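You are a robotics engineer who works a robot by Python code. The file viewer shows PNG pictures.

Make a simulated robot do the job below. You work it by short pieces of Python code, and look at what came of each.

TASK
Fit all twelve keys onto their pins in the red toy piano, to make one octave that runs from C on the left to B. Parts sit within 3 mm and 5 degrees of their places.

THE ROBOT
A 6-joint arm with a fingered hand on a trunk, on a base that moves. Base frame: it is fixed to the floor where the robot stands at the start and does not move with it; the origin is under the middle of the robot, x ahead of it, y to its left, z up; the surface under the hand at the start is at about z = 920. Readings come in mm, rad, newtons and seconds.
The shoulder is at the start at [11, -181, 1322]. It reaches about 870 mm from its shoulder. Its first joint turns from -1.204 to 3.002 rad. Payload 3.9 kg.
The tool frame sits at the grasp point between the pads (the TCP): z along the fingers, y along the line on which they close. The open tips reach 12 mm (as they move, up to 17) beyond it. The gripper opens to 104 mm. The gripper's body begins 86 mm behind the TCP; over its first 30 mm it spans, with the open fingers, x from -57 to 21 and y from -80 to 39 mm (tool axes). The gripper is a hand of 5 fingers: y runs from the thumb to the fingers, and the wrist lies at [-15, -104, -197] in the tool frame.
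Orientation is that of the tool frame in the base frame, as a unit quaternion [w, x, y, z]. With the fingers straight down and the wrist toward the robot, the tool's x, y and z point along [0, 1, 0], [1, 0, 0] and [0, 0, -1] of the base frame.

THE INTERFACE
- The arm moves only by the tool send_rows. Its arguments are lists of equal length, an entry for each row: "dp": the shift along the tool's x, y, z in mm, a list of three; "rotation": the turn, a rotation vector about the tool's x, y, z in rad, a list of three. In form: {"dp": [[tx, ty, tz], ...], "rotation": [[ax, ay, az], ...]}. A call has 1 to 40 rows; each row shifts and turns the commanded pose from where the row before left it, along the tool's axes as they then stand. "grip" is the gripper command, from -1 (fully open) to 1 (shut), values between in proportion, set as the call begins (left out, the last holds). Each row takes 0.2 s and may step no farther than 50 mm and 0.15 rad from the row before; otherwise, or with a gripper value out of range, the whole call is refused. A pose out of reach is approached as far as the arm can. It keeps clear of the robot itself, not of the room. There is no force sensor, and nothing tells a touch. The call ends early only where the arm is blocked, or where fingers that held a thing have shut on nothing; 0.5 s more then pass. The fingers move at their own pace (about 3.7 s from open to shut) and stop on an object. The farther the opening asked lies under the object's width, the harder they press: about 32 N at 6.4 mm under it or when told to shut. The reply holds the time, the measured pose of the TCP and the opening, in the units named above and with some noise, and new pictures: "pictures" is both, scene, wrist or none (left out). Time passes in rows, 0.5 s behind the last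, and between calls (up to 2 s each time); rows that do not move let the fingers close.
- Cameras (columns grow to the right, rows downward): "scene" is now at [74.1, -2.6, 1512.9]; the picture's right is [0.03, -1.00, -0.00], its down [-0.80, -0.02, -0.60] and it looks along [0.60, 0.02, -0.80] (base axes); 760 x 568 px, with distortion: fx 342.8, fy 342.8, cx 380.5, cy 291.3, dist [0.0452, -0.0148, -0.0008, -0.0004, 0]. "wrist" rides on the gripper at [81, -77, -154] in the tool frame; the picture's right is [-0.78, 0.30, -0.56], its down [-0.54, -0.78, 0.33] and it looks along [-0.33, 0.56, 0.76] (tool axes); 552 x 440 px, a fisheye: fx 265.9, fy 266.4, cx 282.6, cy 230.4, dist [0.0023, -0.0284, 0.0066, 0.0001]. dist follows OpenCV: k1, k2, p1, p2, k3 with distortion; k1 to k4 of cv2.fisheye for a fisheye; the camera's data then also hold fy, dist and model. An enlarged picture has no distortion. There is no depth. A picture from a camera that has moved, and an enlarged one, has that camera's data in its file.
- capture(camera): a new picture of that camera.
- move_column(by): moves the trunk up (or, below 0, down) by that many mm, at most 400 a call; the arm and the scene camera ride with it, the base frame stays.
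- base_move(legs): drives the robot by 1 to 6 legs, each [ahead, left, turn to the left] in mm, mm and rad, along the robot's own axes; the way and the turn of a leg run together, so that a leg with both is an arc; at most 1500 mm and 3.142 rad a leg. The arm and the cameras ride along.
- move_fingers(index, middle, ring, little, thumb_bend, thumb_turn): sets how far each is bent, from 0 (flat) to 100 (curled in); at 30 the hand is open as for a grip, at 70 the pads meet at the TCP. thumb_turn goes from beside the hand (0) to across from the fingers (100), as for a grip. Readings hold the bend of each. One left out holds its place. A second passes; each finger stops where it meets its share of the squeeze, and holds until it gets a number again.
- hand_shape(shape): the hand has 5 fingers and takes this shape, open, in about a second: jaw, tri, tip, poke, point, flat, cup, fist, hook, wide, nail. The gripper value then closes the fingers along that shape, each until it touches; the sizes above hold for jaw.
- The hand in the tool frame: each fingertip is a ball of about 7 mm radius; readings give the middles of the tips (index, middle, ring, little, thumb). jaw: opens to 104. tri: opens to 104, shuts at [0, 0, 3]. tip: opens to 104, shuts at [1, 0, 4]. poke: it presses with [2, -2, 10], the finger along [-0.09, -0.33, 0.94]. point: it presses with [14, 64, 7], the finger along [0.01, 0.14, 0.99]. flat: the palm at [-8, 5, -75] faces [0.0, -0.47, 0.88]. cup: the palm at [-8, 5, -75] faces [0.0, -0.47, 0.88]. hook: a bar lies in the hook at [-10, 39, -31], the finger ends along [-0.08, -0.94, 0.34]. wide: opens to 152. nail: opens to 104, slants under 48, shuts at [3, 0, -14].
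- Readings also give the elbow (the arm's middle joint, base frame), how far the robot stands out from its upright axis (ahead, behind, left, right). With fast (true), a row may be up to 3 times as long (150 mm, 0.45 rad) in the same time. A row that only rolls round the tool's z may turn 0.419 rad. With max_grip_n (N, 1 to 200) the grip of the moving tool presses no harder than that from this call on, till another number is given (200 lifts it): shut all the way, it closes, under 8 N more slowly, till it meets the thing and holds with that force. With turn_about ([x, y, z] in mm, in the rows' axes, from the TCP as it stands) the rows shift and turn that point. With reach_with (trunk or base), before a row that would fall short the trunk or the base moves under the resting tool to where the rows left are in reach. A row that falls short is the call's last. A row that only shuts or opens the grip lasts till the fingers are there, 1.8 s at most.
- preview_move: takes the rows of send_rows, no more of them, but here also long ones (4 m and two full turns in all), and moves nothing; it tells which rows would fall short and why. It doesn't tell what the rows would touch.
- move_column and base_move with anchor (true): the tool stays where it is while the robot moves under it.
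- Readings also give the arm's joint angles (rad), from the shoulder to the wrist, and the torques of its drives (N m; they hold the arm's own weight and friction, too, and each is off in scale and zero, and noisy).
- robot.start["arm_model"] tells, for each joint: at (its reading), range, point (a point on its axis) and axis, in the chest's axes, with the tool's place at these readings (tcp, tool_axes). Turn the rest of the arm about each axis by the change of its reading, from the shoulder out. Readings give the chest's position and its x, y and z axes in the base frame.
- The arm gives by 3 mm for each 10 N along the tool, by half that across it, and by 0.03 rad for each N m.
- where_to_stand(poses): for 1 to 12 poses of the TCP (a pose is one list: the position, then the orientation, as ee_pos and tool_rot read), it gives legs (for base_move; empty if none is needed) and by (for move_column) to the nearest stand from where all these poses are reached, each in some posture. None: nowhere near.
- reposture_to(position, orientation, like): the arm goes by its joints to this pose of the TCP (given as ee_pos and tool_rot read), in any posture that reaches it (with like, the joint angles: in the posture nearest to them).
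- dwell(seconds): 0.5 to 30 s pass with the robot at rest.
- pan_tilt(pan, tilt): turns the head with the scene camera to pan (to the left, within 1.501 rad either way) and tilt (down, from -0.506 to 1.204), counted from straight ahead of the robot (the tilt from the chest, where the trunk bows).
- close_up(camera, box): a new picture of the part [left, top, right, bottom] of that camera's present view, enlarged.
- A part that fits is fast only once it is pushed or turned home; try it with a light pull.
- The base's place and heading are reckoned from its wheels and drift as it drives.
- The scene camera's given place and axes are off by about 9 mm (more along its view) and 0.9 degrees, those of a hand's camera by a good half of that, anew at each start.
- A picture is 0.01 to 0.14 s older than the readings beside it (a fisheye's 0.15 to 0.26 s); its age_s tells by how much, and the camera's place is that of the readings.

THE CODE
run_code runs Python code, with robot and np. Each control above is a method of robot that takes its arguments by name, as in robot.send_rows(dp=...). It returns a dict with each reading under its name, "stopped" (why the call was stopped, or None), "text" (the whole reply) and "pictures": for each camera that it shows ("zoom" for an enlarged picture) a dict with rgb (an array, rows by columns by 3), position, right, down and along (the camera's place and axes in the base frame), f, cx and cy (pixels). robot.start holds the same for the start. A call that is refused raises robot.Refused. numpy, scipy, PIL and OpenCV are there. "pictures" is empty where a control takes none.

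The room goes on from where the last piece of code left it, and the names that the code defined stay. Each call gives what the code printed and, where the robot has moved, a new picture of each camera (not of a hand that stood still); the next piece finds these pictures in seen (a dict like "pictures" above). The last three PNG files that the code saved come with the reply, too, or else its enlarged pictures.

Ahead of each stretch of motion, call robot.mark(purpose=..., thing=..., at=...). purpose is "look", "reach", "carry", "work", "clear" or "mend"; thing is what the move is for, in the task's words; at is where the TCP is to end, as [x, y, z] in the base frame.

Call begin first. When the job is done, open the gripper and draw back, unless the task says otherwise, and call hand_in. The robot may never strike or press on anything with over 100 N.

Request:
begin()

```text
The code runs in /workdir/runs/start0.
time: 0.0
ee_pos: [442.7, -250.3, 1150.0]
tool_rot: [0.0, 0.707, 0.708, 0.001]
grip_width: 103.6
shape: jaw
bend: [30.0, 30.0, 30.0, 30.0, 30.0, 97.0]
fingertips: [[5.6, 58.2, 2.3], [-11.0, 59.4, 3.7], [-27.8, 59.1, -0.7], [-43.0, 56.8, -19.2], [-0.4, -59.2, 2.0]]
joint angles: [-0.382, 2.381, 0.0, 2.377, 0.775, -0.532, 1.754]
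joint torques: [10.06, 6.96, -0.33, -2.65, -0.56, -0.05, 0.12]
elbow: [129.7, -413.0, 1533.6]
trunk travel left (down, up): [-424.0, 33.0]
robot x, y, heading: [-3.1, -0.4, 0.005]
stands out: [519.0, 284.0, 284.0, 493.0]
chest position: [-26.9, -3.4, 1321.0]
chest axes: [[1.0, 0.0, -0.0042], [0.0, 1.0, 0.0031], [0.0042, -0.0031, 1.0]]
head pan, tilt: [0.024, 0.929]
at 0 s; pictures: scene, wrist
```

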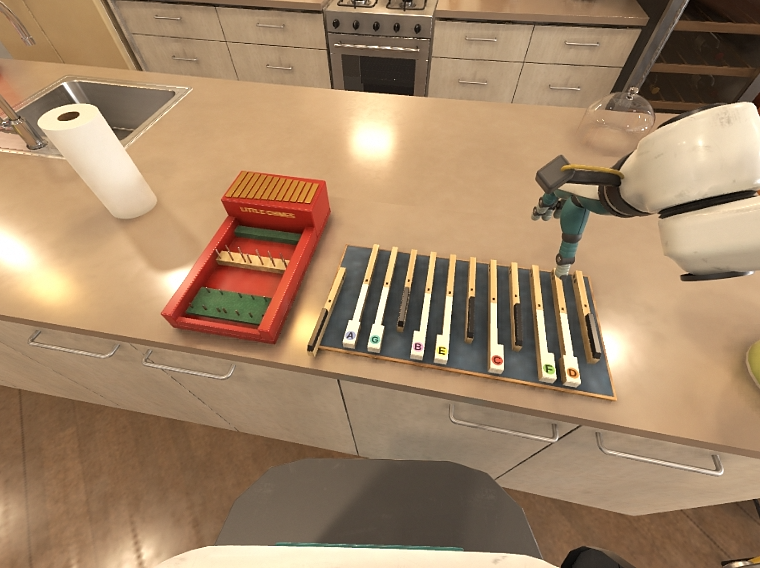

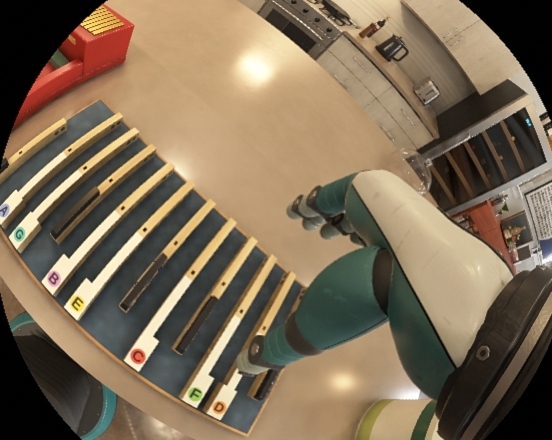

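```python
from PIL import Image
import cv2, json
print(robot.start.keys())
print(robot.start['arm_model'])
def sv(p,name): Image.fromarray(p['rgb']).save(name)
r1=robot.close_up(camera='scene',box=[150,160,350,350]); z1=r1['pictures']['zoom']; sv(z1,'z1.png')
print({k:v for k,v in z1.items() if k!='rgb'}, z1['rgb'].shape)
r2=robot.close_up(camera='scene',box=[295,230,475,380]); z2=r2['pictures']['zoom']; sv(z2,'z2.png')
r3=robot.close_up(camera='scene',box=[450,240,630,410]); z3=r3['pictures']['zoom']; sv(z3,'z3.png')
print({k:v for k,v in robot.start['pictures']['scene'].items() if k!='rgb'})
print({k:v for k,v in robot.start['pictures']['wrist'].items() if k!='rgb'})
print(r3['text'])
```

```text
dict_keys(['stopped', 'text', 'time', 'ee_pos', 'tool_rot', 'grip_width', 'shape', 'bend', 'fingertips', 'joint angles', 'joint torques', 'elbow', 'trunk travel left (down, up)', 'robot x, y, heading', 'stands out', 'chest position', 'chest axes', 'head pan, tilt', 'pictures', 'arm_model'])
{'at': [-0.38188, 2.38063, 0.0, 2.37731, 0.77545, -0.53267, 1.75353], 'range': [[-1.15192, 2.96706], [-0.40143, 2.56563], [0.0, 0.0], [0.03491, 2.51327], [-2.86234, 2.86234], [-2.00713, 2.00713], [-3.00197, 3.00197]], 'point': [[39.3, -107.5, 1.4], [39.3, -177.2, 1.6], [66.1, -245.5, 68.6], [156.2, -404.8, 213.6], [225.2, -371.0, 147.4], [365.8, -257.4, 30.7], [399.1, -257.6, -13.1]], 'axis': [[0.0, -1.0, 0.0031], [-0.9282, 0.0012, 0.3722], [0.0, 0.0, 0.0], [0.2567, 0.7261, 0.6379], [0.4477, 0.4956, -0.7443], [0.7829, 0.1848, 0.594], [0.605, -0.004, -0.7962]], 'slides': [False, False, False, False, False, False, False], 'tcp': [471.1, -243.4, -166.2], 'tool_axes': [[-0.0001, 1.0, -0.0051], [1.0, 0.0001, 0.004], [0.004, -0.0051, -1.0]]}
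{'position': array([  74.1,   -2.6, 1512.9]), 'right': array([ 0.0252, -0.9997, -0.0032]), 'down': array([-0.8026, -0.0183, -0.5962]), 'along': array([ 0.596 ,  0.0176, -0.8028]), 'f': 1031.3, 'cx': 765.9, 'cy': 392.0, 'age_s': 0.029} (568, 760, 3)
{'position': array([  74.1,   -2.6, 1512.9]), 'right': array([ 0.0252, -0.9997, -0.0032]), 'down': array([-0.8026, -0.0183, -0.5962]), 'along': array([ 0.596 ,  0.0176, -0.8028]), 'f': 342.8, 'cx': 380.5, 'cy': 291.3, 'fy': 342.8, 'dist': array([ 0.0452, -0.0148, -0.0008, -0.0004,  0.    ]), 'model': 'radial', 'age_s': 0.029}
{'position': array([ 366.4, -169.4, 1304.9]), 'right': array([ 0.2962, -0.7772,  0.5552]), 'down': array([-0.7781, -0.5334, -0.3316]), 'along': array([ 0.5539, -0.3338, -0.7628]), 'f': 265.9, 'cx': 282.6, 'cy': 230.4, 'fy': 266.4, 'dist': array([ 0.0023, -0.0284,  0.0066,  0.0001]), 'model': 'fisheye', 'age_s': 0.208}
3.36 times; it has an f, cx and cy of its own
at 0 s; pictures: z1.png, z2.png, z3.png
```

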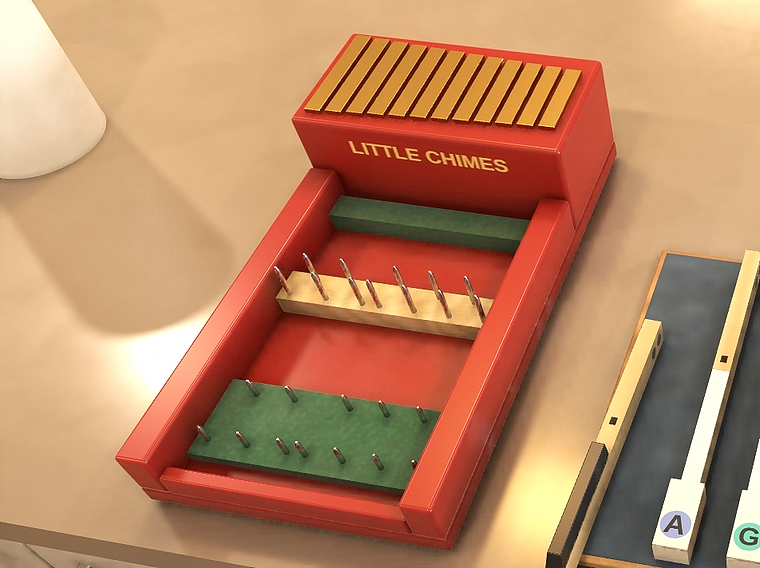

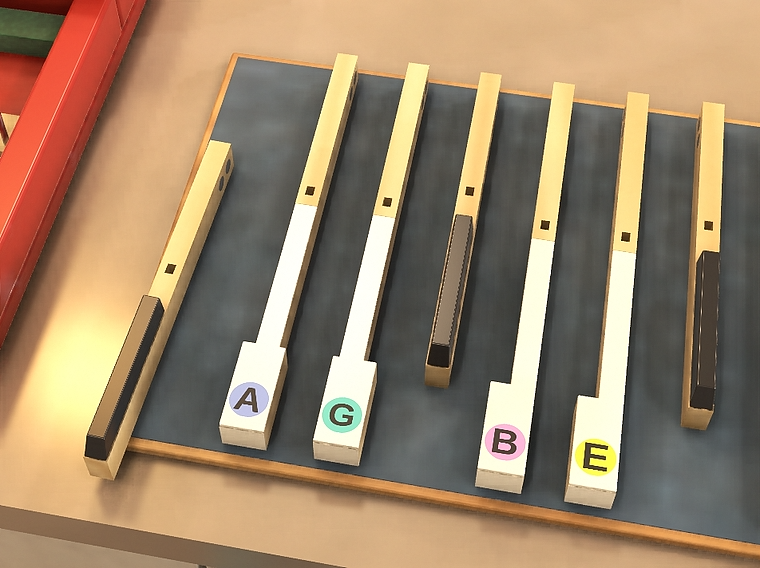

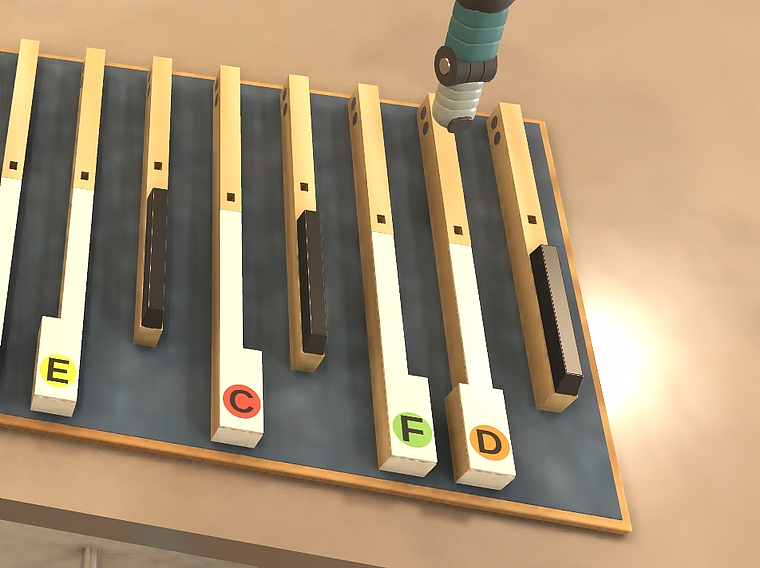

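```python
def zoom(box,name,cam='scene'):
    z=robot.close_up(camera=cam,box=[int(b) for b in box])['pictures']['zoom']; sv(z,name); return z
Z={}
Z['bal']=zoom([195,225,305,295],'a.png')
Z['front']=zoom([170,270,280,345],'b.png')
Z['top']=zoom([210,160,335,250],'c.png')
for k in Z: print(k,{kk:v for kk,v in Z[k].items() if kk!='rgb'},Z[k]['rgb'].shape)
```

```text
bal {'position': array([  74.1,   -2.6, 1512.9]), 'right': array([ 0.0252, -0.9997, -0.0032]), 'down': array([-0.8026, -0.0183, -0.5962]), 'along': array([ 0.596 ,  0.0176, -0.8028]), 'f': 2410.0, 'cx': 1288.3, 'cy': 502.8, 'age_s': 0.029} (568, 760, 3)
front {'position': array([  74.1,   -2.6, 1512.9]), 'right': array([ 0.0252, -0.9997, -0.0032]), 'down': array([-0.8026, -0.0183, -0.5962]), 'along': array([ 0.596 ,  0.0176, -0.8028]), 'f': 2428.0, 'cx': 1468.3, 'cy': 169.7, 'age_s': 0.029} (568, 760, 3)
top {'position': array([  74.1,   -2.6, 1512.9]), 'right': array([ 0.0252, -0.9997, -0.0032]), 'down': array([-0.8026, -0.0183, -0.5962]), 'along': array([ 0.596 ,  0.0176, -0.8028]), 'f': 2110.4, 'cx': 1037.6, 'cy': 810.5, 'age_s': 0.029} (568, 760, 3)
at 0 s; pictures: a.png, b.png, c.png
```

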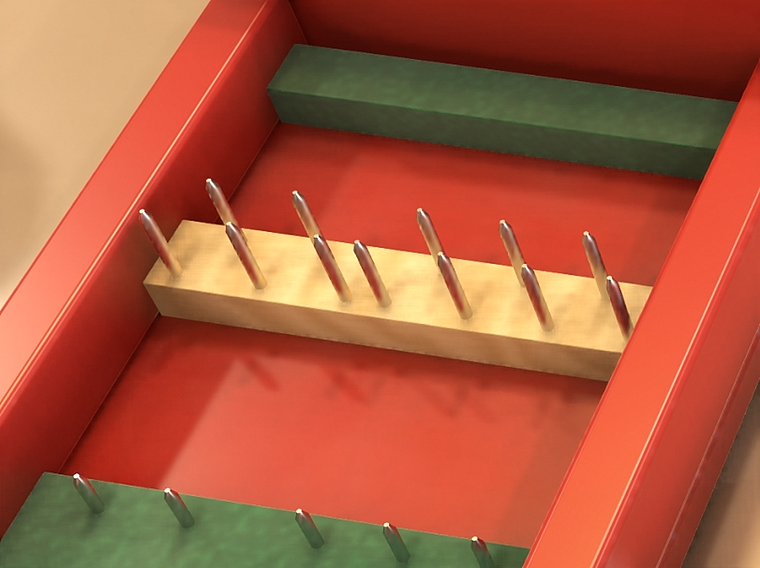

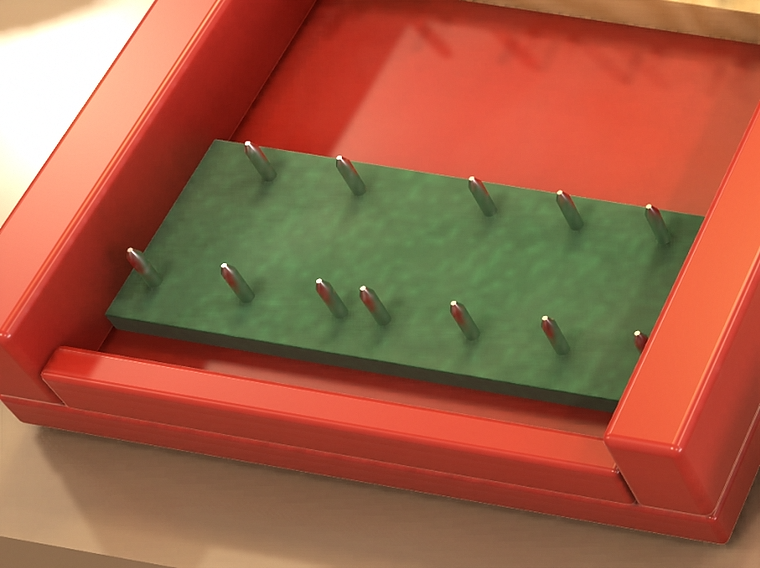

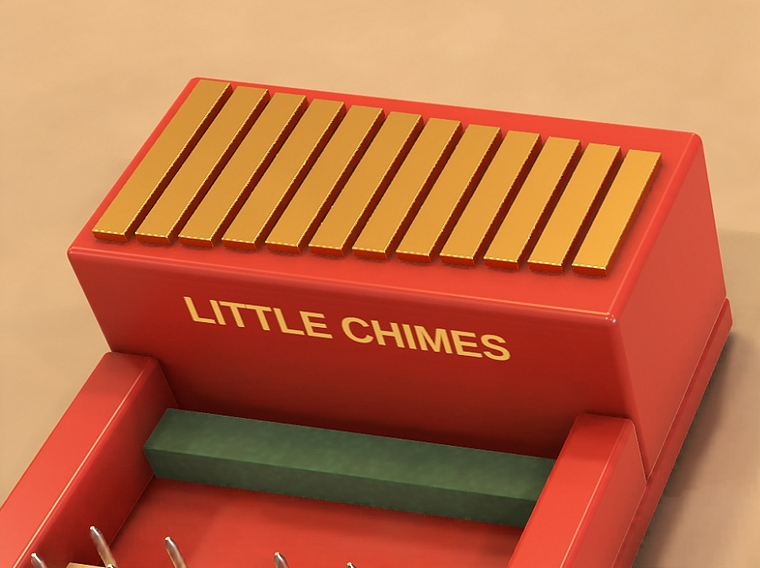

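```python
Z['k1']=zoom([298,262,408,362],'a.png')
Z['k2']=zoom([360,238,490,370],'b.png')
Z['k3']=zoom([510,262,630,395],'c.png')
for k in ['k1','k2','k3']: print(k,{kk:v for kk,v in Z[k].items() if kk in('f','cx','cy')},Z[k]['rgb'].shape)
```

```text
k1 {'f': 1951.1, 'cx': 535.7, 'cy': 166.4} (568, 760, 3)
k2 {'f': 1479.6, 'cx': 188.7, 'cy': 229.4} (568, 760, 3)
k3 {'f': 1476.9, 'cx': -424.3, 'cy': 125.3} (568, 760, 3)
at 0 s; pictures: a.png, b.png, c.png
```

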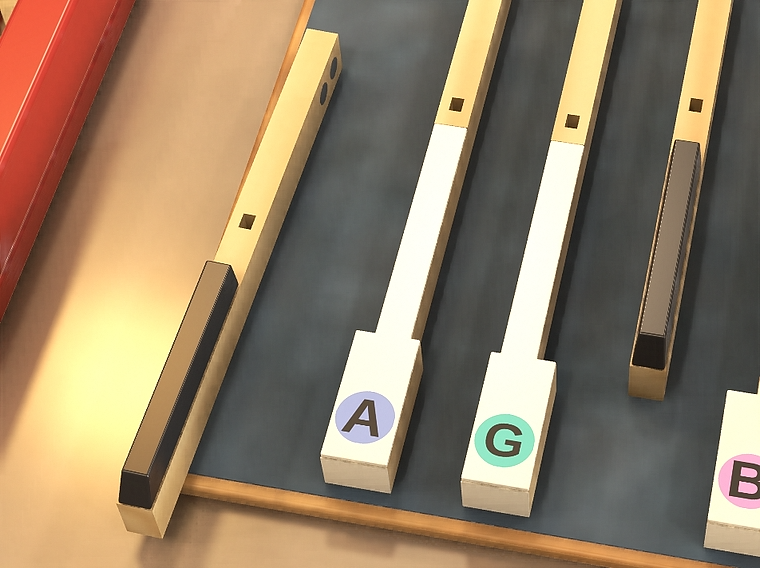

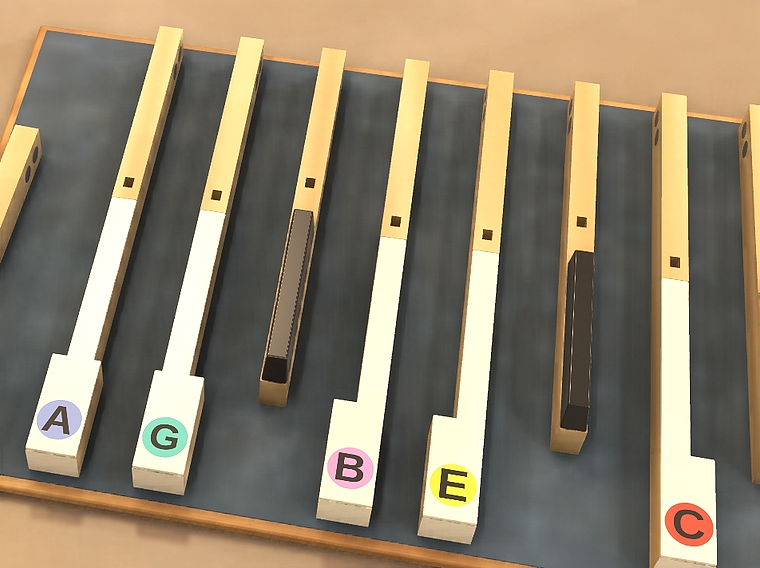

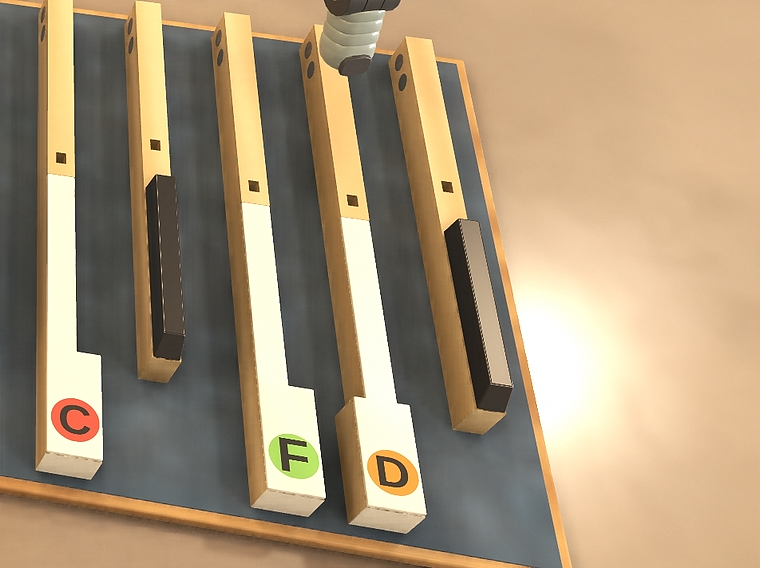

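```python
np.set_printoptions(precision=2,suppress=True,linewidth=160)
from scipy.spatial.transform import Rotation as Rot
from scipy.optimize import least_squares
def camR(p): return np.array([p['right'],p['down'],p['along']]).T
def ray(p,u,v):
    if 'model' in p and p.get('dist') is not None:
        K=np.array([[p['f'],0,p['cx']],[0,p.get('fy',p['f']),p['cy']],[0,0,1]])
        pt=np.array([[[u,v]]],float)
        if p['model']=='fisheye': x,y=cv2.fisheye.undistortPoints(pt,K,np.array(p['dist'],float))[0,0]
        else: x,y=cv2.undistortPoints(pt,K,np.array(p['dist'],float))[0,0]
    else: x,y=(u-p['cx'])/p['f'],(v-p['cy'])/p['f']
    d=camR(p)@np.array([x,y,1.]); return np.array(p['position'],float),d/np.linalg.norm(d)
def onz(p,u,v,z):
    o,d=ray(p,u,v); return o+d*(z-o[2])/d[2]
def height(p,top,bot,zb):
    B=onz(p,*bot,zb); o,d=ray(p,*top)
    t=(B[:2]-o[:2])@d[:2]/(d[:2]@d[:2]); T=o+t*d
    return B,T,T[2]-zb
k1=Z['k1']
print('A front',height(k1,(320,456),(325,483),923), height(k1,(387,465),(391,493),923))
print('G front',height(k1,(460,479),(463,507),923), height(k1,(529,489),(529,517),923))
print('blk1 front',height(k1,(118,505),(128,533),923), height(k1,(153,510),(163,539),923))
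print('blk2 front',height(k1,(629,366),(629,395),923), height(k1,(666,370),(664,399),923))
for nm,pt in dict(Ahole=(456,104),Ghole=(572,121),b1=(246,221),b2=(695,105),b1rl=(308,29),b1rr=(337,33),AwL=(435,124),AwR=(466,128),AhL=(356,331),AhR=(420,339)).items(): print(nm,onz(k1,*pt,945))
print('rear A',onz(z2,337,54,945),onz(z2,357,56,945))
f=Z['front']; b=Z['bal']
print('piano base corner',onz(f,724,543,920),onz(f,22,422,920))
print('cheek',height(f,(679,450),(724,543),920))
for t,bt in [((142,211),(176,274)),((230,223),(260,288)),((318,236),(346,300)),((357,242),(385,305)),((441,253),(466,318)),((525,265),(548,329))]:
    print(height(b,t,bt,948))
for t,bt in [((130,250),(155,285)),((224,266),(248,301)),((320,281),(341,317)),((363,288),(384,323)),((454,303),(473,338)),((546,319),(563,353))]:
    print(height(f,t,bt,938))
```

```text
A front (array([377.87,  77.82, 923.  ]), array([377.89,  77.76, 942.  ]), np.float64(18.99906190712761)) (array([374.67,  55.37, 923.  ]), array([374.66,  55.43, 942.84]), np.float64(19.837424672985776))
G front (array([370.07,  31.  , 923.  ]), array([370.04,  31.32, 943.02]), np.float64(20.018848560294373)) (array([366.93,   8.9 , 923.  ]), array([366.93,   8.78, 943.07]), np.float64(20.06809574621286))
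blk1 front (array([357.99, 141.34, 923.  ]), array([358.08, 141.14, 943.08]), np.float64(20.08065964863738)) (array([356.1 , 129.46, 923.  ]), array([356.13, 129.39, 943.98]), np.float64(20.982499593677176))
blk2 front (array([414.17, -24.46, 923.  ]), array([414.22, -23.78, 942.44]), np.float64(19.440897070153255)) (array([412.87, -36.56, 923.  ]), array([412.9 , -36.27, 942.51]), np.float64(19.512937708476557))
Ahole [523.9   40.17 945.  ]
Ghole [516.87  -3.01 945.  ]
b1 [469.2  112.17 945.  ]
b2 [525.43 -48.54 945.  ]
b1rl [559.21  98.63 945.  ]
b1rr [557.45  87.36 945.  ]
AwL [514.32  47.45 945.  ]
AwR [512.72  35.94 945.  ]
AhL [424.35  69.41 945.  ]
AhR [421.67  47.37 945.  ]
rear A [629.6  28.9 945. ] [628.19  16.75 945.  ]
piano base corner [382.58 210.57 920.  ] [416.02 417.38 920.  ]
cheek (array([382.58, 210.57, 920.  ]), array([383.08, 209.86, 969.65]), np.float64(49.65066431348271))
(array([575.17, 362.06, 948.  ]), array([575.32, 361.85, 976.44]), np.float64(28.441149481824596))
(array([569.91, 333.93, 948.  ]), array([570.44, 333.16, 976.99]), np.float64(28.992970985877605))
(array([565.55, 305.66, 948.  ]), array([565.91, 305.09, 976.77]), np.float64(28.77227682199566))
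(array([563.77, 292.96, 948.  ]), array([563.89, 292.75, 976.59]), np.float64(28.588036029826753))
(array([559.01, 266.48, 948.  ]), array([559.32, 265.93, 977.34]), np.float64(29.338847927122288))
(array([555.11, 240.09, 948.  ]), array([555.29, 239.74, 977.08]), np.float64(29.082837128988444))
(array([451.36, 383.82, 938.  ]), array([451.71, 383.48, 955.05]), np.float64(17.046908617499525))
(array([446.54, 355.44, 938.  ]), array([446.79, 355.18, 955.26]), np.float64(17.26175672941463))
(array([441.77, 327.34, 938.  ]), array([442.3 , 326.76, 955.44]), np.float64(17.43758832028516))
(array([440.05, 314.58, 938.  ]), array([440.36, 314.22, 955.28]), np.float64(17.280789757603202))
(array([435.65, 288.07, 938.  ]), array([435.99, 287.65, 955.3 ]), np.float64(17.30137179863766))
(array([431.29, 261.53, 938.  ]), array([431.59, 261.13, 954.95]), np.float64(16.950652632795595))
at 0 s; pictures: none, as the robot has not moved
```

```python
import time,pickle
Z['hand0']=zoom([500,170,640,290],'a.png')
Z['whand0']=zoom([215,170,385,400],'b.png','wrist')
Z['wthumb0']=zoom([210,320,302,393],'c.png','wrist')
def Rtool(yaw,roll=0,pitch=0):
    # yaw: direction of key's rear in base; tool x -> key front, y -> left, z down
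    R0=np.array([[-1,0,0],[0,1,0],[0,0,-1.]]).T
    return (Rot.from_euler('z',yaw)*Rot.from_euler('y',pitch)*Rot.from_euler('x',roll)).as_matrix()@R0
def quat(R): x,y,z,w=Rot.from_matrix(R).as_quat(); return [w,x,y,z]
def q2R(q): return Rot.from_quat([q[1],q[2],q[3],q[0]]).as_matrix()
k3=Z['k3']
print(onz(k3,447,187,943),onz(k3,352,201,943))
yaw0=np.radians(-9.3)
q=quat(Rtool(yaw0))
P=[[535,368,965],[535,368,1040],[512,220,965],[430,120,940],[425,-310,940],[425,-310,1020]]
print(robot.where_to_stand(poses=[p+q for p in P])['text'])
```

```text
[ 470.71 -396.19  943.  ] [ 461.82 -349.85  943.  ]
legs: [[-75.0, 150.0, 0.0], [0.0, 0.0, 0.262]]
by: -200.0
at 0 s; pictures: scene, wrist, a.png, b.png, c.png
```

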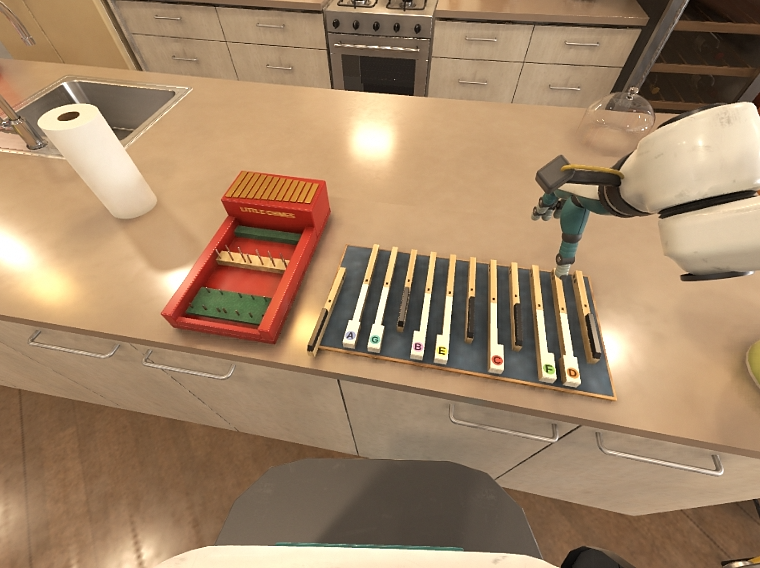

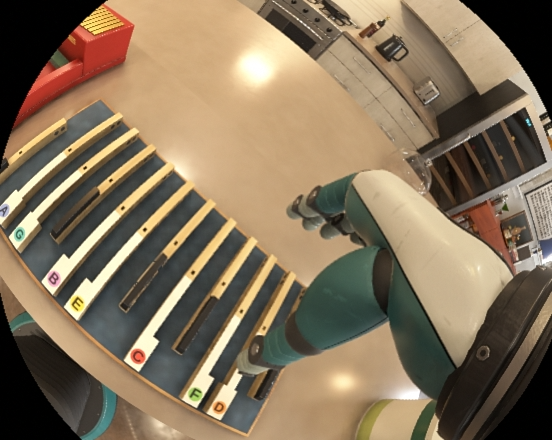

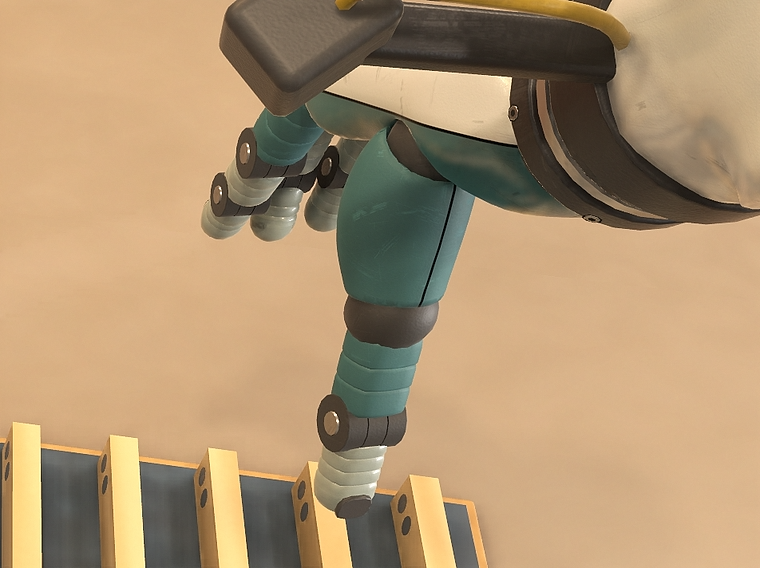

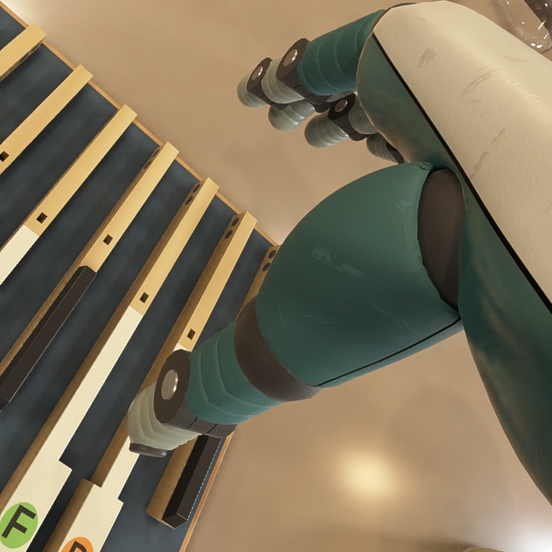

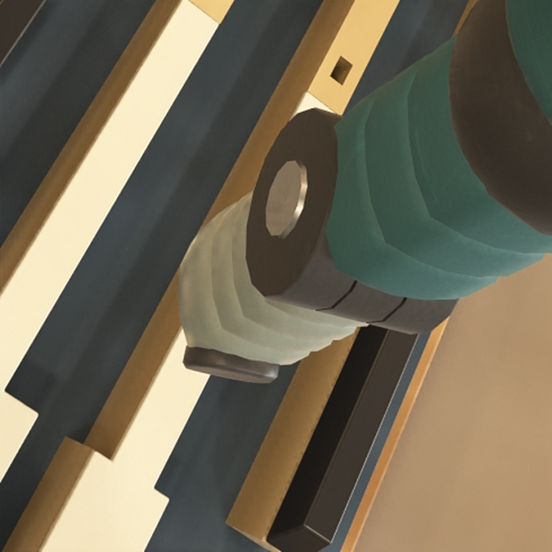

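```python
AM=robot.start['arm_model']
q0=np.array(AM['at']); rng=np.array(AM['range']); PT=np.array(AM['point']); AX=np.array(AM['axis'])
def fk(q,full=False):
    R=np.eye(3); t=np.zeros(3); pts=[]
    for i in range(7):
        pts.append(R@PT[i]+t)
        if i==2: continue
        Ri=Rot.from_rotvec(AX[i]/np.linalg.norm(AX[i])*(q[i]-q0[i])).as_matrix()
        t=R@(PT[i]-Ri@PT[i])+t; R=R@Ri
    p=R@np.array(AM['tcp'])+t; Rt=R@np.array(AM['tool_axes']).T
    return (p,Rt,np.array(pts)) if full else (p,Rt)
idx=[0,1,3,4,5,6]
def ik(p,R,qi):
    def f(x):
        q=np.zeros(7); q[idx]=x; pp,RR=fk(q)
        return np.r_[pp-p,300*Rot.from_matrix(RR@R.T).as_rotvec()]
    s=least_squares(f,np.clip(qi[idx],rng[idx,0]+1e-3,rng[idx,1]-1e-3),bounds=(rng[idx,0],rng[idx,1]),max_nfev=60)
    q=np.zeros(7); q[idx]=s.x; return q,np.linalg.norm(s.fun)
P=[[535,368,965],[535,368,1030],[512,220,965],[435,118,940],[460,-130,940],[435,-390,940],[435,-390,1020]]
def test(bx,by,bh,dz,verbose=True):
    Rb=Rot.from_euler('z',bh).as_matrix(); c=np.array([bx,by,0])+Rb@np.array([-24,-3,1321+dz])
    qi=q0.copy(); out=[]
    for p in P[::-1]:
        q,e=ik(Rb.T@(np.array(p)-c),Rb.T@Rtool(yaw0),qi); qi=q
        el=Rb@fk(q,True)[2][3]+c
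        out.append(e)
        if verbose: print(p,q,round(e,1),el.round())
    return out
for s in [(0,0,0,0),(25,150,0,0),(30,200,-0.16,0),(30,200,0,-100),(45,280,-0.16,-100)]:
    print(s); test(*s)
```

```text
(0, 0, 0, 0)
[435, -390, 1020] [-0.98  2.17  0.    1.37  0.04  0.97  0.92] 0.0 [ 186. -454. 1402.]
[435, -390, 940] [-1.15  2.2   0.    1.4   0.22  0.83  0.72] 18.1 [ 206. -447. 1376.]
[460, -130, 940] [-1.07  2.57  0.    1.93  0.95  0.53  0.32] 81.2 [ 273. -360. 1431.]
[435, 118, 940] [-0.94  2.57  0.    2.26  1.2   0.58  0.04] 275.1 [ 257. -360. 1464.]
[512, 220, 965] [-0.85  2.57  0.    2.25  1.17  0.65  0.12] 381.6 [ 244. -360. 1483.]
[535, 368, 1030] [-0.69  2.57  0.    2.37  1.19  0.68  0.18] 505.0 [ 214. -360. 1519.]
[535, 368, 965] [-0.82  2.57  0.    2.33  1.24  0.71  0.04] 517.8 [ 239. -360. 1491.]
(25, 150, 0, 0)
[435, -390, 1020] [-0.7   2.04  0.    1.31  2.86 -1.09 -2.01] 57.6 [ 160. -325. 1420.]
[435, -390, 940] [-0.8   2.    0.    1.39  2.86 -0.9  -2.08] 85.8 [ 160. -330. 1399.]
[460, -130, 940] [-0.68  2.17  0.    2.04  2.86 -0.35 -1.78] 111.5 [ 180. -303. 1451.]
[435, 118, 940] [-0.99  2.57  0.    2.16  1.12  0.5   0.12] 141.5 [ 289. -210. 1450.]
[512, 220, 965] [-0.9   2.57  0.    2.15  1.08  0.58  0.22] 245.8 [ 276. -210. 1472.]
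[535, 368, 1030] [-0.71  2.57  0.    2.29  1.1   0.61  0.28] 365.0 [ 244. -210. 1514.]
[535, 368, 965] [-0.85  2.57  0.    2.25  1.17  0.64  0.12] 379.2 [ 269. -210. 1483.]
(30, 200, -0.16, 0)
[435, -390, 1020] [-1.15  2.2   0.    0.92  0.11  1.29  0.7 ] 58.9 [ 162. -274. 1376.]
[435, -390, 940] [-1.15  2.15  0.    1.1   0.1   1.05  0.64] 94.4 [ 148. -282. 1370.]
[460, -130, 940] [-1.15  2.54  0.    1.59  0.51  0.7   0.6 ] 27.9 [ 245. -206. 1407.]
[435, 118, 940] [-0.99  2.57  0.    2.15  0.98  0.51  0.12] 153.5 [ 233. -197. 1451.]
[512, 220, 965] [-0.89  2.57  0.    2.19  1.01  0.58  0.15] 262.1 [ 219. -195. 1474.]
[535, 368, 1030] [-0.7   2.57  0.    2.37  1.05  0.6   0.18] 375.7 [ 187. -190. 1516.]
[535, 368, 965] [-0.84  2.57  0.    2.32  1.12  0.63  0.02] 389.7 [ 212. -194. 1485.]
(30, 200, 0, -100)
[435, -390, 1020] [-0.61  2.08  0.    1.08  2.86 -1.38 -2.  ] 51.0 [ 162. -269. 1339.]
[435, -390, 940] [-0.71  2.03  0.    1.17  2.86 -1.21 -2.06] 65.1 [ 163. -276. 1316.]
[460, -130, 940] [-0.53  2.2   0.    1.9   2.86 -0.64 -1.7 ] 60.1 [ 169. -248. 1376.]
[435, 118, 940] [-0.76  2.57  0.    2.22  0.84  0.39  0.52] 68.5 [ 258. -160. 1404.]
[512, 220, 965] [-0.7   2.57  0.    2.18  0.87  0.51  0.54] 178.8 [ 246. -160. 1417.]
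[535, 368, 1030] [-0.51  2.57  0.    2.31  0.93  0.56  0.58] 303.8 [ 207. -160. 1450.]
[535, 368, 965] [-0.65  2.57  0.    2.28  1.01  0.57  0.41] 313.5 [ 237. -160. 1426.]
(45, 280, -0.16, -100)
[435, -390, 1020] [-1.15  2.17  0.    0.57  0.09  1.61  0.71] 72.6 [ 169. -198. 1273.]
[435, -390, 940] [-1.15  2.13  0.    0.76  0.07  1.39  0.66] 89.0 [ 157. -204. 1268.]
[460, -130, 940] [-1.05  2.39  0.    1.32  0.19  1.06  0.83] 0.0 [ 216. -160. 1318.]
[435, 118, 940] [-0.8   2.57  0.    2.14  0.66  0.46  0.55] 58.5 [ 219. -113. 1396.]
[512, 220, 965] [-0.71  2.57  0.    2.18  0.78  0.53  0.49] 171.5 [ 203. -110. 1415.]
[535, 368, 1030] [-0.5   2.57  0.    2.36  0.87  0.56  0.5 ] 288.3 [ 161. -103. 1452.]
[535, 368, 965] [-0.64  2.57  0.    2.33  0.94  0.56  0.34] 297.6 [ 191. -108. 1427.]
at 0 s; pictures: none, as the robot has not moved
```

```python
AXn=AX/np.maximum(np.linalg.norm(AX,axis=1,keepdims=True),1e-9)
TCP0=np.array(AM['tcp']); RT0=np.array(AM['tool_axes']).T
def rod(a,th):
    K=np.array([[0,-a[2],a[1]],[a[2],0,-a[0]],[-a[1],a[0],0]]); return np.eye(3)+np.sin(th)*K+(1-np.cos(th))*K@K
def fkj(q):
    R=np.eye(3); t=np.zeros(3); ps=[];As=[]
    for i in idx:
        ps.append(R@PT[i]+t); As.append(R@AXn[i])
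        Ri=rod(AXn[i],q[i]-q0[i]); t=R@(PT[i]-Ri@PT[i])+t; R=R@Ri
    p=R@TCP0+t; ps=np.array(ps); As=np.array(As)
    J=np.vstack([np.cross(As,p-ps).T,300*As.T])
    return p,R@RT0,J,ps
def ik2(p,R,qi,n=40):
    q=qi.copy()
    for it in range(n):
        pp,RR,J,_=fkj(q); e=np.r_[p-pp,300*cv2.Rodrigues(R@RR.T)[0].ravel()]
        if np.linalg.norm(e)<0.05: break
        dq=J.T@np.linalg.solve(J@J.T+100*np.eye(6),e); m=np.abs(dq).max()
        if m>0.5: dq*=0.5/m
        q[idx]=np.clip(q[idx]+dq,rng[idx,0],rng[idx,1])
    return q,np.linalg.norm(e)
rs=np.random.RandomState(0)
def allik(p,R,n=25):
    sol=[]
    for k in range(n):
        qi=rng[:,0]+rs.rand(7)*(rng[:,1]-rng[:,0])
        q,e=ik2(np.array(p,float),R,qi)
        if e<0.5 and not any(np.abs(q-s).max()<0.05 for s in sol): sol.append(q)
    return sol
t0=time.time()
for dz in [0,-200]:
  for y in [-600,-450,-300,-150,0,150]:
    print(dz,y,allik([500,y,950-1321-dz],Rtool(0)))
print(time.time()-t0)
```

```text
0 -600 []
0 -450 [array([ 0.95,  0.72,  0.  ,  0.28, -2.25,  1.8 ,  0.88]), array([ 0.84,  0.62,  0.  ,  0.79,  1.04, -1.94, -1.83])]
0 -300 [array([ 0.58,  0.57,  0.  ,  1.03, -2.03,  1.82,  1.41]), array([ 0.53,  0.47,  0.  ,  1.45,  1.14, -1.94, -1.35])]
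0 -150 [array([ 0.49,  0.09,  0.  ,  1.64,  0.82, -2.  , -1.2 ]), array([ 0.52,  0.29,  0.  ,  1.3 , -2.21,  1.82,  1.67])]
0 0 [array([ 0.5 , -0.34,  0.  ,  1.56,  0.37, -1.96, -1.25]), array([ 0.52, -0.06,  0.  ,  1.35, -2.53,  1.8 ,  1.77])]
0 150 [array([ 0.57, -0.38,  0.  ,  1.17, -2.82,  1.64,  1.81])]
-200 -600 []
-200 -450 [array([-1.01,  2.29,  0.  ,  0.85,  0.08,  1.55,  0.88])]
-200 -300 [array([-0.77,  2.42,  0.  ,  1.42,  0.08,  1.14,  1.05])]
-200 -150 []
-200 0 []
-200 150 []
1.7342264652252197
at 0 s; pictures: none, as the robot has not moved
```

```python
import os
print(os.cpu_count())
def rodv(a,th):
    K=np.array([[0,-a[2],a[1]],[a[2],0,-a[0]],[-a[1],a[0],0]]); return np.eye(3)+np.sin(th)[:,None,None]*K+(1-np.cos(th))[:,None,None]*(K@K)
def fkv(Q):
    n=len(Q); R=np.tile(np.eye(3),(n,1,1)); t=np.zeros((n,3)); ps=[];As=[]
    for i in idx:
        ps.append(R@PT[i]+t); As.append(R@AXn[i])
        Ri=rodv(AXn[i],Q[:,i]-q0[i]); t=np.einsum('nij,nj->ni',R,PT[i]-Ri@PT[i])+t; R=R@Ri
    p=R@TCP0+t; ps=np.stack(ps,1); As=np.stack(As,1)
    J=np.concatenate([np.cross(As,p[:,None]-ps),300*As],2).transpose(0,2,1)
    return p,R@RT0,J,ps
def ikv(Pn,Rn,Q,n=40):
    Q=Q.copy()
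    for it in range(n):
        p,R,J,_=fkv(Q); e=np.c_[Pn-p,300*Rot.from_matrix(Rn@R.transpose(0,2,1)).as_rotvec()]
        dq=(J.transpose(0,2,1)@np.linalg.solve(J@J.transpose(0,2,1)+100*np.eye(6),e[...,None]))[...,0]
        m=np.abs(dq).max(1,keepdims=True); dq*=np.minimum(1,0.5/np.maximum(m,1e-9))
        Q[:,idx]=np.clip(Q[:,idx]+dq,rng[idx,0]+0.02,rng[idx,1]-0.02)
    return Q,np.linalg.norm(e,axis=1)
seeds={'out':[-0.7,2.3,0,1.5,0.1,1.0,1.0],'dnA':[0.55,0.3,0,1.2,-2.2,1.7,1.6],'dnB':[0.5,0.2,0,1.5,0.9,-1.8,-1.3]}
vs=np.arange(-700,901,25)
for nm,sd in seeds.items():
  for dz in [0,-100,-200]:
    for h in [-30,0,20,40,60,90]:
        Rb=Rot.from_euler('z',h,degrees=True).as_matrix(); c=Rb@np.array([-24,-3,1321+dz])
        Pn=(np.c_[np.full(len(vs),470),vs,np.full(len(vs),950)]-c)@Rb
        Q,e=ikv(Pn,np.tile(Rb.T@Rtool(0),(len(vs),1,1)),np.tile(sd,(len(vs),1)).astype(float))
        print('%s %4d %3d'%(nm,dz,h),''.join('#' if x<1 else ('|' if v==0 else '.') for x,v in zip(e,vs)), (vs[e<1].min(),vs[e<1].max()) if (e<1).any() else '')
```

```text
2
out    0 -30 ............................|.................................... 
out    0   0 ............................|.................................... 
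out    0  20 ........##################..|.................................... (np.int64(-500), np.int64(-75))
out    0  40 ...........................##.................................... (np.int64(-25), np.int64(0))
out    0  60 ............................|.....##............................. (np.int64(150), np.int64(175))
out    0  90 ............................|................#................... (np.int64(425), np.int64(425))
out -100 -30 ............................|.................................... 
out -100   0 ............#######.........|.................................... (np.int64(-400), np.int64(-250))
out -100  20 .......##..........#########|.................................... (np.int64(-525), np.int64(-25))
out -100  40 ............................|####................................ (np.int64(25), np.int64(100))
out -100  60 ............................|.......###.......................... (np.int64(200), np.int64(250))
out -100  90 ............................|..................######............ (np.int64(475), np.int64(600))
out -200 -30 ............................|.................................... 
out -200   0 .........##########.........|.................................... (np.int64(-475), np.int64(-250))
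out -200  20 ....................########|.................................... (np.int64(-200), np.int64(-25))
out -200  40 ............................|######.............................. (np.int64(25), np.int64(150))
out -200  60 ............................|.......######....................... (np.int64(200), np.int64(325))
out -200  90 ............................|...................#######.......... (np.int64(500), np.int64(650))
dnA    0 -30 ................#########...|.................................... (np.int64(-300), np.int64(-100))
dnA    0   0 ..........########################............................... (np.int64(-450), np.int64(125))
dnA    0  20 ...........#################################..................... (np.int64(-425), np.int64(375))
dnA    0  40 ...........................#####################................. (np.int64(-25), np.int64(475))
dnA    0  60 ............................|.....#################.............. (np.int64(150), np.int64(550))
dnA    0  90 ............................|.................#########.......... (np.int64(450), np.int64(650))
dnA -100 -30 ..............###...........|.................................... (np.int64(-350), np.int64(-300))
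dnA -100   0 ........#......######.......|.####............................... (np.int64(-500), np.int64(125))
dnA -100  20 .......##..........#######################....................... (np.int64(-525), np.int64(325))
dnA -100  40 ............................|####################................ (np.int64(25), np.int64(500))
dnA -100  60 ............................|.......###############.............. (np.int64(200), np.int64(550))
dnA -100  90 ............................|...................########......... (np.int64(500), np.int64(675))
dnA -200 -30 ............................|.................................... 
dnA -200   0 ............................|.................................... 
dnA -200  20 ....................########|........#####....................... (np.int64(-200), np.int64(325))
dnA -200  40 ............................|####################................ (np.int64(25), np.int64(500))
dnA -200  60 ............................|.......################............. (np.int64(200), np.int64(575))
dnA -200  90 ............................|....................#######......... (np.int64(525), np.int64(675))
dnB    0 -30 ................####........|.................................... (np.int64(-300), np.int64(-225))
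dnB    0   0 .........############.......#.................................... (np.int64(-475), np.int64(0))
dnB    0  20 .......#############################............................. (np.int64(-525), np.int64(175))
dnB    0  40 .......#....................####################................. (np.int64(-525), np.int64(475))
dnB    0  60 ............................|.....#################.............. (np.int64(150), np.int64(550))
dnB    0  90 ............................|................##########.......... (np.int64(425), np.int64(650))
dnB -100 -30 ............................|.................................... 
dnB -100   0 ............................|.................................... 
dnB -100  20 ......##............#######.|.................................... (np.int64(-550), np.int64(-50))
dnB -100  40 ............................|####################................ (np.int64(25), np.int64(500))
dnB -100  60 ............................|.......################............. (np.int64(200), np.int64(575))
dnB -100  90 ............................|..................#########......... (np.int64(475), np.int64(675))
dnB -200 -30 ............................|.................................... 
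dnB -200   0 ............................|.................................... 
dnB -200  20 .......#............######..|.................................... (np.int64(-525), np.int64(-75))
dnB -200  40 ............................|.###........########................ (np.int64(50), np.int64(500))
dnB -200  60 ............................|........####..#########............. (np.int64(225), np.int64(575))
dnB -200  90 ............................|..................#########......... (np.int64(475), np.int64(675))
at 0 s; pictures: none, as the robot has not moved
```

```python
RU=Rot.from_euler('z',yaw0).as_matrix()
sc0=robot.start['pictures']['scene']
print('edge',[ (RU.T@onz(sc0,*p,920)).round() for p in [(0,316),(300,365),(759,452)]])
print('base outline',[ (onz(sc0,*p,300)).round() for p in [(216,545),(235,500),(275,466),(330,458),(430,462),(490,473),(520,505),(541,555)]])
need=[]
for v in np.linspace(-315,125,12): need+= [[478,v,940],[478,v,985]]
need+=[[405,186,950],[405,186,1010]]
for v in np.linspace(200,450,6): need+= [[474,v,965],[474,v,1015]]
need=np.array(need,float)
def evals(u0,v0,h,dz,sd,Rt=Rtool(0),ret=False):
    Rb=Rot.from_euler('z',h,degrees=True).as_matrix(); c=Rb@np.array([-24,-3,1321+dz])+[u0,v0,0]
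    Pn=(need-c)@Rb
    Q,e=ikv(Pn,np.tile(Rb.T@Rt,(len(need),1,1)),np.tile(sd,(len(need),1)).astype(float),30)
    p,R,J,ps=fkv(Q); s=np.linalg.svd(J,compute_uv=False)[:,-1]
    mg=np.minimum(Q-rng[:,0],rng[:,1]-Q)[:,idx].min(1)
    if ret: return Q,e,s,mg,ps[:,2]@Rb.T+c
    return (e<1).sum(),s.min(),mg.min()
res=[]
for u0 in [0,-30,-60,-90]:
  for v0 in [50,100,150]:
    for h in [5,10,15,20,25]:
      for dz in [30,0,-40,-80]:
        res.append((u0,v0,h,dz)+evals(u0,v0,h,dz,seeds['dnA']))
res=np.array(res); o=np.lexsort((res[:,5],res[:,4]))[::-1]; print(len(need)); print(res[o[:15]])
Q,e,s,mg,el=evals(*res[o[0],:4],seeds['dnA'],ret=True)
print(np.c_[need,Q[:,idx],e,s,el].round(2))
```

```text
edge [array([306., 826., 920.]), array([311., 208., 920.]), array([ 308., -543.,  920.])]
base outline [array([ 78., 462., 300.]), array([185., 440., 300.]), array([277., 341., 300.]), array([303., 169., 300.]), array([ 299., -151.,  300.]), array([ 274., -336.,  300.]), array([ 193., -410.,  300.]), array([  78., -442.,  300.])]
38
[[-30.   100.    20.     0.    38.    41.97   0.08]
 [-30.   100.    20.   -40.    38.    37.01   0.08]
 [  0.   100.    20.    30.    38.    36.97   0.03]
 [-60.   100.    20.   -80.    38.    29.71   0.04]
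 [-30.   150.    20.   -40.    38.    29.13   0.07]
 [-30.   150.    15.   -40.    38.    27.08   0.05]
 [-30.   150.    20.   -80.    38.    26.35   0.04]
 [-30.   100.    20.    30.    38.    25.56   0.09]
 [-30.   100.    25.    30.    38.    25.24   0.12]
 [-30.   150.    20.     0.    38.    19.72   0.1 ]
 [  0.   100.    20.     0.    38.    16.27   0.02]
 [-60.   150.    20.   -80.    38.    12.36   0.05]
 [-60.   100.    20.   -40.    38.     7.17   0.12]
 [-90.   100.    25.   -80.    38.     0.     0.05]
 [  0.   150.    15.     0.    37.    37.14   0.02]]
[[ 478.   -315.    940.      0.25    1.08    0.67   -1.5     1.66    1.1     0.     44.33  209.77 -315.44 1179.7 ]
 [ 478.   -315.    985.      0.2     1.16    0.78   -1.4     1.68    1.19    0.     41.97  201.89 -331.23 1201.13]
 [ 478.   -275.    940.      0.15    1.08    0.86   -1.43    1.58    1.24    0.     53.25  196.27 -319.81 1172.79]
 [ 478.   -275.    985.      0.11    1.17    0.95   -1.34    1.59    1.32    0.     46.48  191.74 -335.46 1197.94]
 [ 478.   -235.    940.      0.12    1.06    1.     -1.43    1.53    1.36    0.     60.53  190.23 -318.58 1164.95]
 [ 478.   -235.    985.      0.09    1.15    1.09   -1.34    1.54    1.43    0.     51.51  188.32 -334.04 1191.11]
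 [ 478.   -195.    940.      0.11    1.02    1.12   -1.47    1.49    1.47    0.     68.26  188.99 -312.08 1153.85]
 [ 478.   -195.    985.      0.1     1.11    1.2    -1.39    1.51    1.54    0.     58.79  189.47 -327.05 1178.78]
 [ 478.   -155.    940.      0.14    0.96    1.21   -1.54    1.48    1.57    0.     77.    191.07 -300.42 1139.51]
 [ 478.   -155.    985.      0.14    1.04    1.28   -1.47    1.51    1.65    0.     68.21  193.97 -314.51 1161.93]
 [ 478.   -115.    940.      0.17    0.89    1.28   -1.63    1.49    1.66    0.     86.58  195.48 -283.73 1123.02]
 [ 478.   -115.    985.      0.19    0.96    1.36   -1.57    1.52    1.75    0.     78.94  200.88 -296.5  1142.55]
 [ 478.    -75.    940.      0.22    0.81    1.34   -1.72    1.5     1.75    0.     96.57  201.38 -262.24 1105.78]
 [ 478.    -75.    985.      0.25    0.86    1.41   -1.67    1.55    1.84    0.     90.22  209.27 -273.32 1122.64]
 [ 478.    -35.    940.      0.26    0.71    1.38   -1.82    1.53    1.82    0.    106.54  207.95 -236.4  1089.15]
 [ 478.    -35.    985.      0.3     0.76    1.45   -1.78    1.59    1.91    0.    101.48  218.17 -245.48 1103.8 ]
 [ 478.      5.    940.      0.3     0.62    1.41   -1.92    1.56    1.88    0.    116.05  214.47 -206.85 1074.3 ]
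 [ 478.      5.    985.      0.35    0.66    1.48   -1.89    1.62    1.97    0.    112.35  226.65 -213.75 1087.26]
 [ 478.     45.    940.      0.35    0.51    1.43   -2.03    1.58    1.92    0.    124.54  220.32 -174.47 1062.13]
 [ 478.     45.    985.      0.4     0.55    1.49   -1.99    1.66    2.01    0.    122.47  233.94 -179.12 1073.88]
 [ 478.     85.    940.      0.39    0.41    1.43   -2.13    1.6     1.95    0.    131.15  225.1  -140.25 1053.27]
 [ 478.     85.    985.      0.44    0.43    1.5    -2.1     1.69    2.04    0.    131.33  239.56 -142.71 1064.2 ]
 [ 478.    125.    940.      0.43    0.31    1.41   -2.23    1.62    1.97    0.    134.72  228.68 -105.22 1048.09]
 [ 478.    125.    985.      0.48    0.33    1.48   -2.21    1.71    2.06    0.    137.81  243.33 -105.68 1058.5 ]
 [ 405.    186.    950.      0.31    0.13    1.69   -2.4     1.7     2.11    0.    144.64  180.49  -60.52 1018.77]
 [ 405.    186.   1010.      0.4     0.13    1.77   -2.37    1.84    2.22    0.    138.06  207.47  -53.43 1032.38]
 [ 474.    200.    965.      0.51    0.13    1.41   -2.41    1.67    2.04    0.    137.05  237.03  -40.05 1051.78]
 [ 474.    200.   1015.      0.58    0.13    1.47   -2.39    1.77    2.12    0.    142.73  254.18  -35.81 1065.16]
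 [ 474.    250.    965.      0.57    0.01    1.33   -2.53    1.64    2.04    0.    129.42  238.12    1.01 1059.41]
 [ 474.    250.   1015.      0.63    0.01    1.4    -2.52    1.74    2.12    0.    135.49  253.28    6.51 1072.66]
 [ 474.    300.    965.      0.63   -0.09    1.23   -2.62    1.58    2.04    0.    117.64  240.18   37.95 1073.  ]
 [ 474.    300.   1015.      0.68   -0.1     1.3    -2.62    1.69    2.11    0.    123.79  252.7    44.12 1086.  ]
 [ 474.    350.    965.      0.7    -0.18    1.08   -2.7     1.49    2.05    0.    101.49  245.08   70.39 1093.04]
 [ 474.    350.   1015.      0.75   -0.19    1.16   -2.7     1.61    2.11    0.    108.27  254.41   76.63 1105.4 ]
 [ 474.    400.    965.      0.81   -0.25    0.87   -2.75    1.37    2.06    0.     79.06  254.98   98.71 1122.  ]
 [ 474.    400.   1015.      0.84   -0.26    0.97   -2.76    1.49    2.12    0.     87.67  260.38  104.34 1132.63]
 [ 474.    450.    965.      0.98   -0.31    0.53   -2.75    1.18    2.06    0.     42.42  274.08  124.52 1171.53]
 [ 474.    450.   1015.      0.99   -0.32    0.68   -2.77    1.32    2.13    0.     57.1   273.09  128.28 1174.82]]
at 0 s; pictures: none, as the robot has not moved
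```

```python
np.set_printoptions(precision=4,suppress=True,linewidth=170)
for i in range(3):
    t0=time.time(); r=robot.close_up(camera='wrist',box=[100,300,192,392]); z=r['pictures']['zoom']
    print(time.time()-t0,r.keys(),{k:v for k,v in z.items() if k!='rgb'},z['rgb'].shape)
for i in range(3):
    r=robot.capture(camera='wrist'); z=r['pictures']['wrist']; print(r.keys(),{k:v for k,v in z.items() if k!='rgb'})
print(robot.start['ee_pos'],robot.start['tool_rot'])
```

```text
1.2913880348205566 dict_keys(['stopped', 'text', '3.23 times; it has an f, cx and cy of its own', 'pictures']) {'position': array([ 366.4, -169.4, 1304.9]), 'right': array([ 0.2962, -0.7772,  0.5552]), 'down': array([-0.7781, -0.5334, -0.3316]), 'along': array([ 0.5539, -0.3338, -0.7628]), 'f': 860.0, 'cx': 864.6, 'cy': -225.7, 'age_s': 0.208} (552, 552, 3)
0.3849198818206787 dict_keys(['stopped', 'text', '3.23 times; it has an f, cx and cy of its own', 'pictures']) {'position': array([ 366.4, -169.4, 1304.9]), 'right': array([ 0.2962, -0.7772,  0.5552]), 'down': array([-0.7781, -0.5334, -0.3316]), 'along': array([ 0.5539, -0.3338, -0.7628]), 'f': 860.0, 'cx': 864.6, 'cy': -225.7, 'age_s': 0.208} (552, 552, 3)
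0.3197798728942871 dict_keys(['stopped', 'text', '3.23 times; it has an f, cx and cy of its own', 'pictures']) {'position': array([ 366.4, -169.4, 1304.9]), 'right': array([ 0.2962, -0.7772,  0.5552]), 'down': array([-0.7781, -0.5334, -0.3316]), 'along': array([ 0.5539, -0.3338, -0.7628]), 'f': 860.0, 'cx': 864.6, 'cy': -225.7, 'age_s': 0.208} (552, 552, 3)
dict_keys(['stopped', 'text', 'taken', 'pictures']) {'position': array([ 366.4, -169.4, 1304.9]), 'right': array([ 0.2962, -0.7772,  0.5552]), 'down': array([-0.7781, -0.5334, -0.3316]), 'along': array([ 0.5539, -0.3338, -0.7628]), 'f': 265.9, 'cx': 282.6, 'cy': 230.4, 'fy': 266.4, 'dist': array([ 0.0023, -0.0284,  0.0066,  0.0001]), 'model': 'fisheye', 'age_s': 0.208}
dict_keys(['stopped', 'text', 'taken', 'pictures']) {'position': array([ 366.4, -169.4, 1304.9]), 'right': array([ 0.2962, -0.7772,  0.5552]), 'down': array([-0.7781, -0.5334, -0.3316]), 'along': array([ 0.5539, -0.3338, -0.7628]), 'f': 265.9, 'cx': 282.6, 'cy': 230.4, 'fy': 266.4, 'dist': array([ 0.0023, -0.0284,  0.0066,  0.0001]), 'model': 'fisheye', 'age_s': 0.208}
dict_keys(['stopped', 'text', 'taken', 'pictures']) {'position': array([ 366.4, -169.4, 1304.9]), 'right': array([ 0.2962, -0.7772,  0.5552]), 'down': array([-0.7781, -0.5334, -0.3316]), 'along': array([ 0.5539, -0.3338, -0.7628]), 'f': 265.9, 'cx': 282.6, 'cy': 230.4, 'fy': 266.4, 'dist': array([ 0.0023, -0.0284,  0.0066,  0.0001]), 'model': 'fisheye', 'age_s': 0.208}
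[442.7, -250.3, 1150.0] [0.0, 0.707, 0.708, 0.001]
at 0 s; pictures: 016_zoom.png, 017_zoom.png, 018_zoom.png
```

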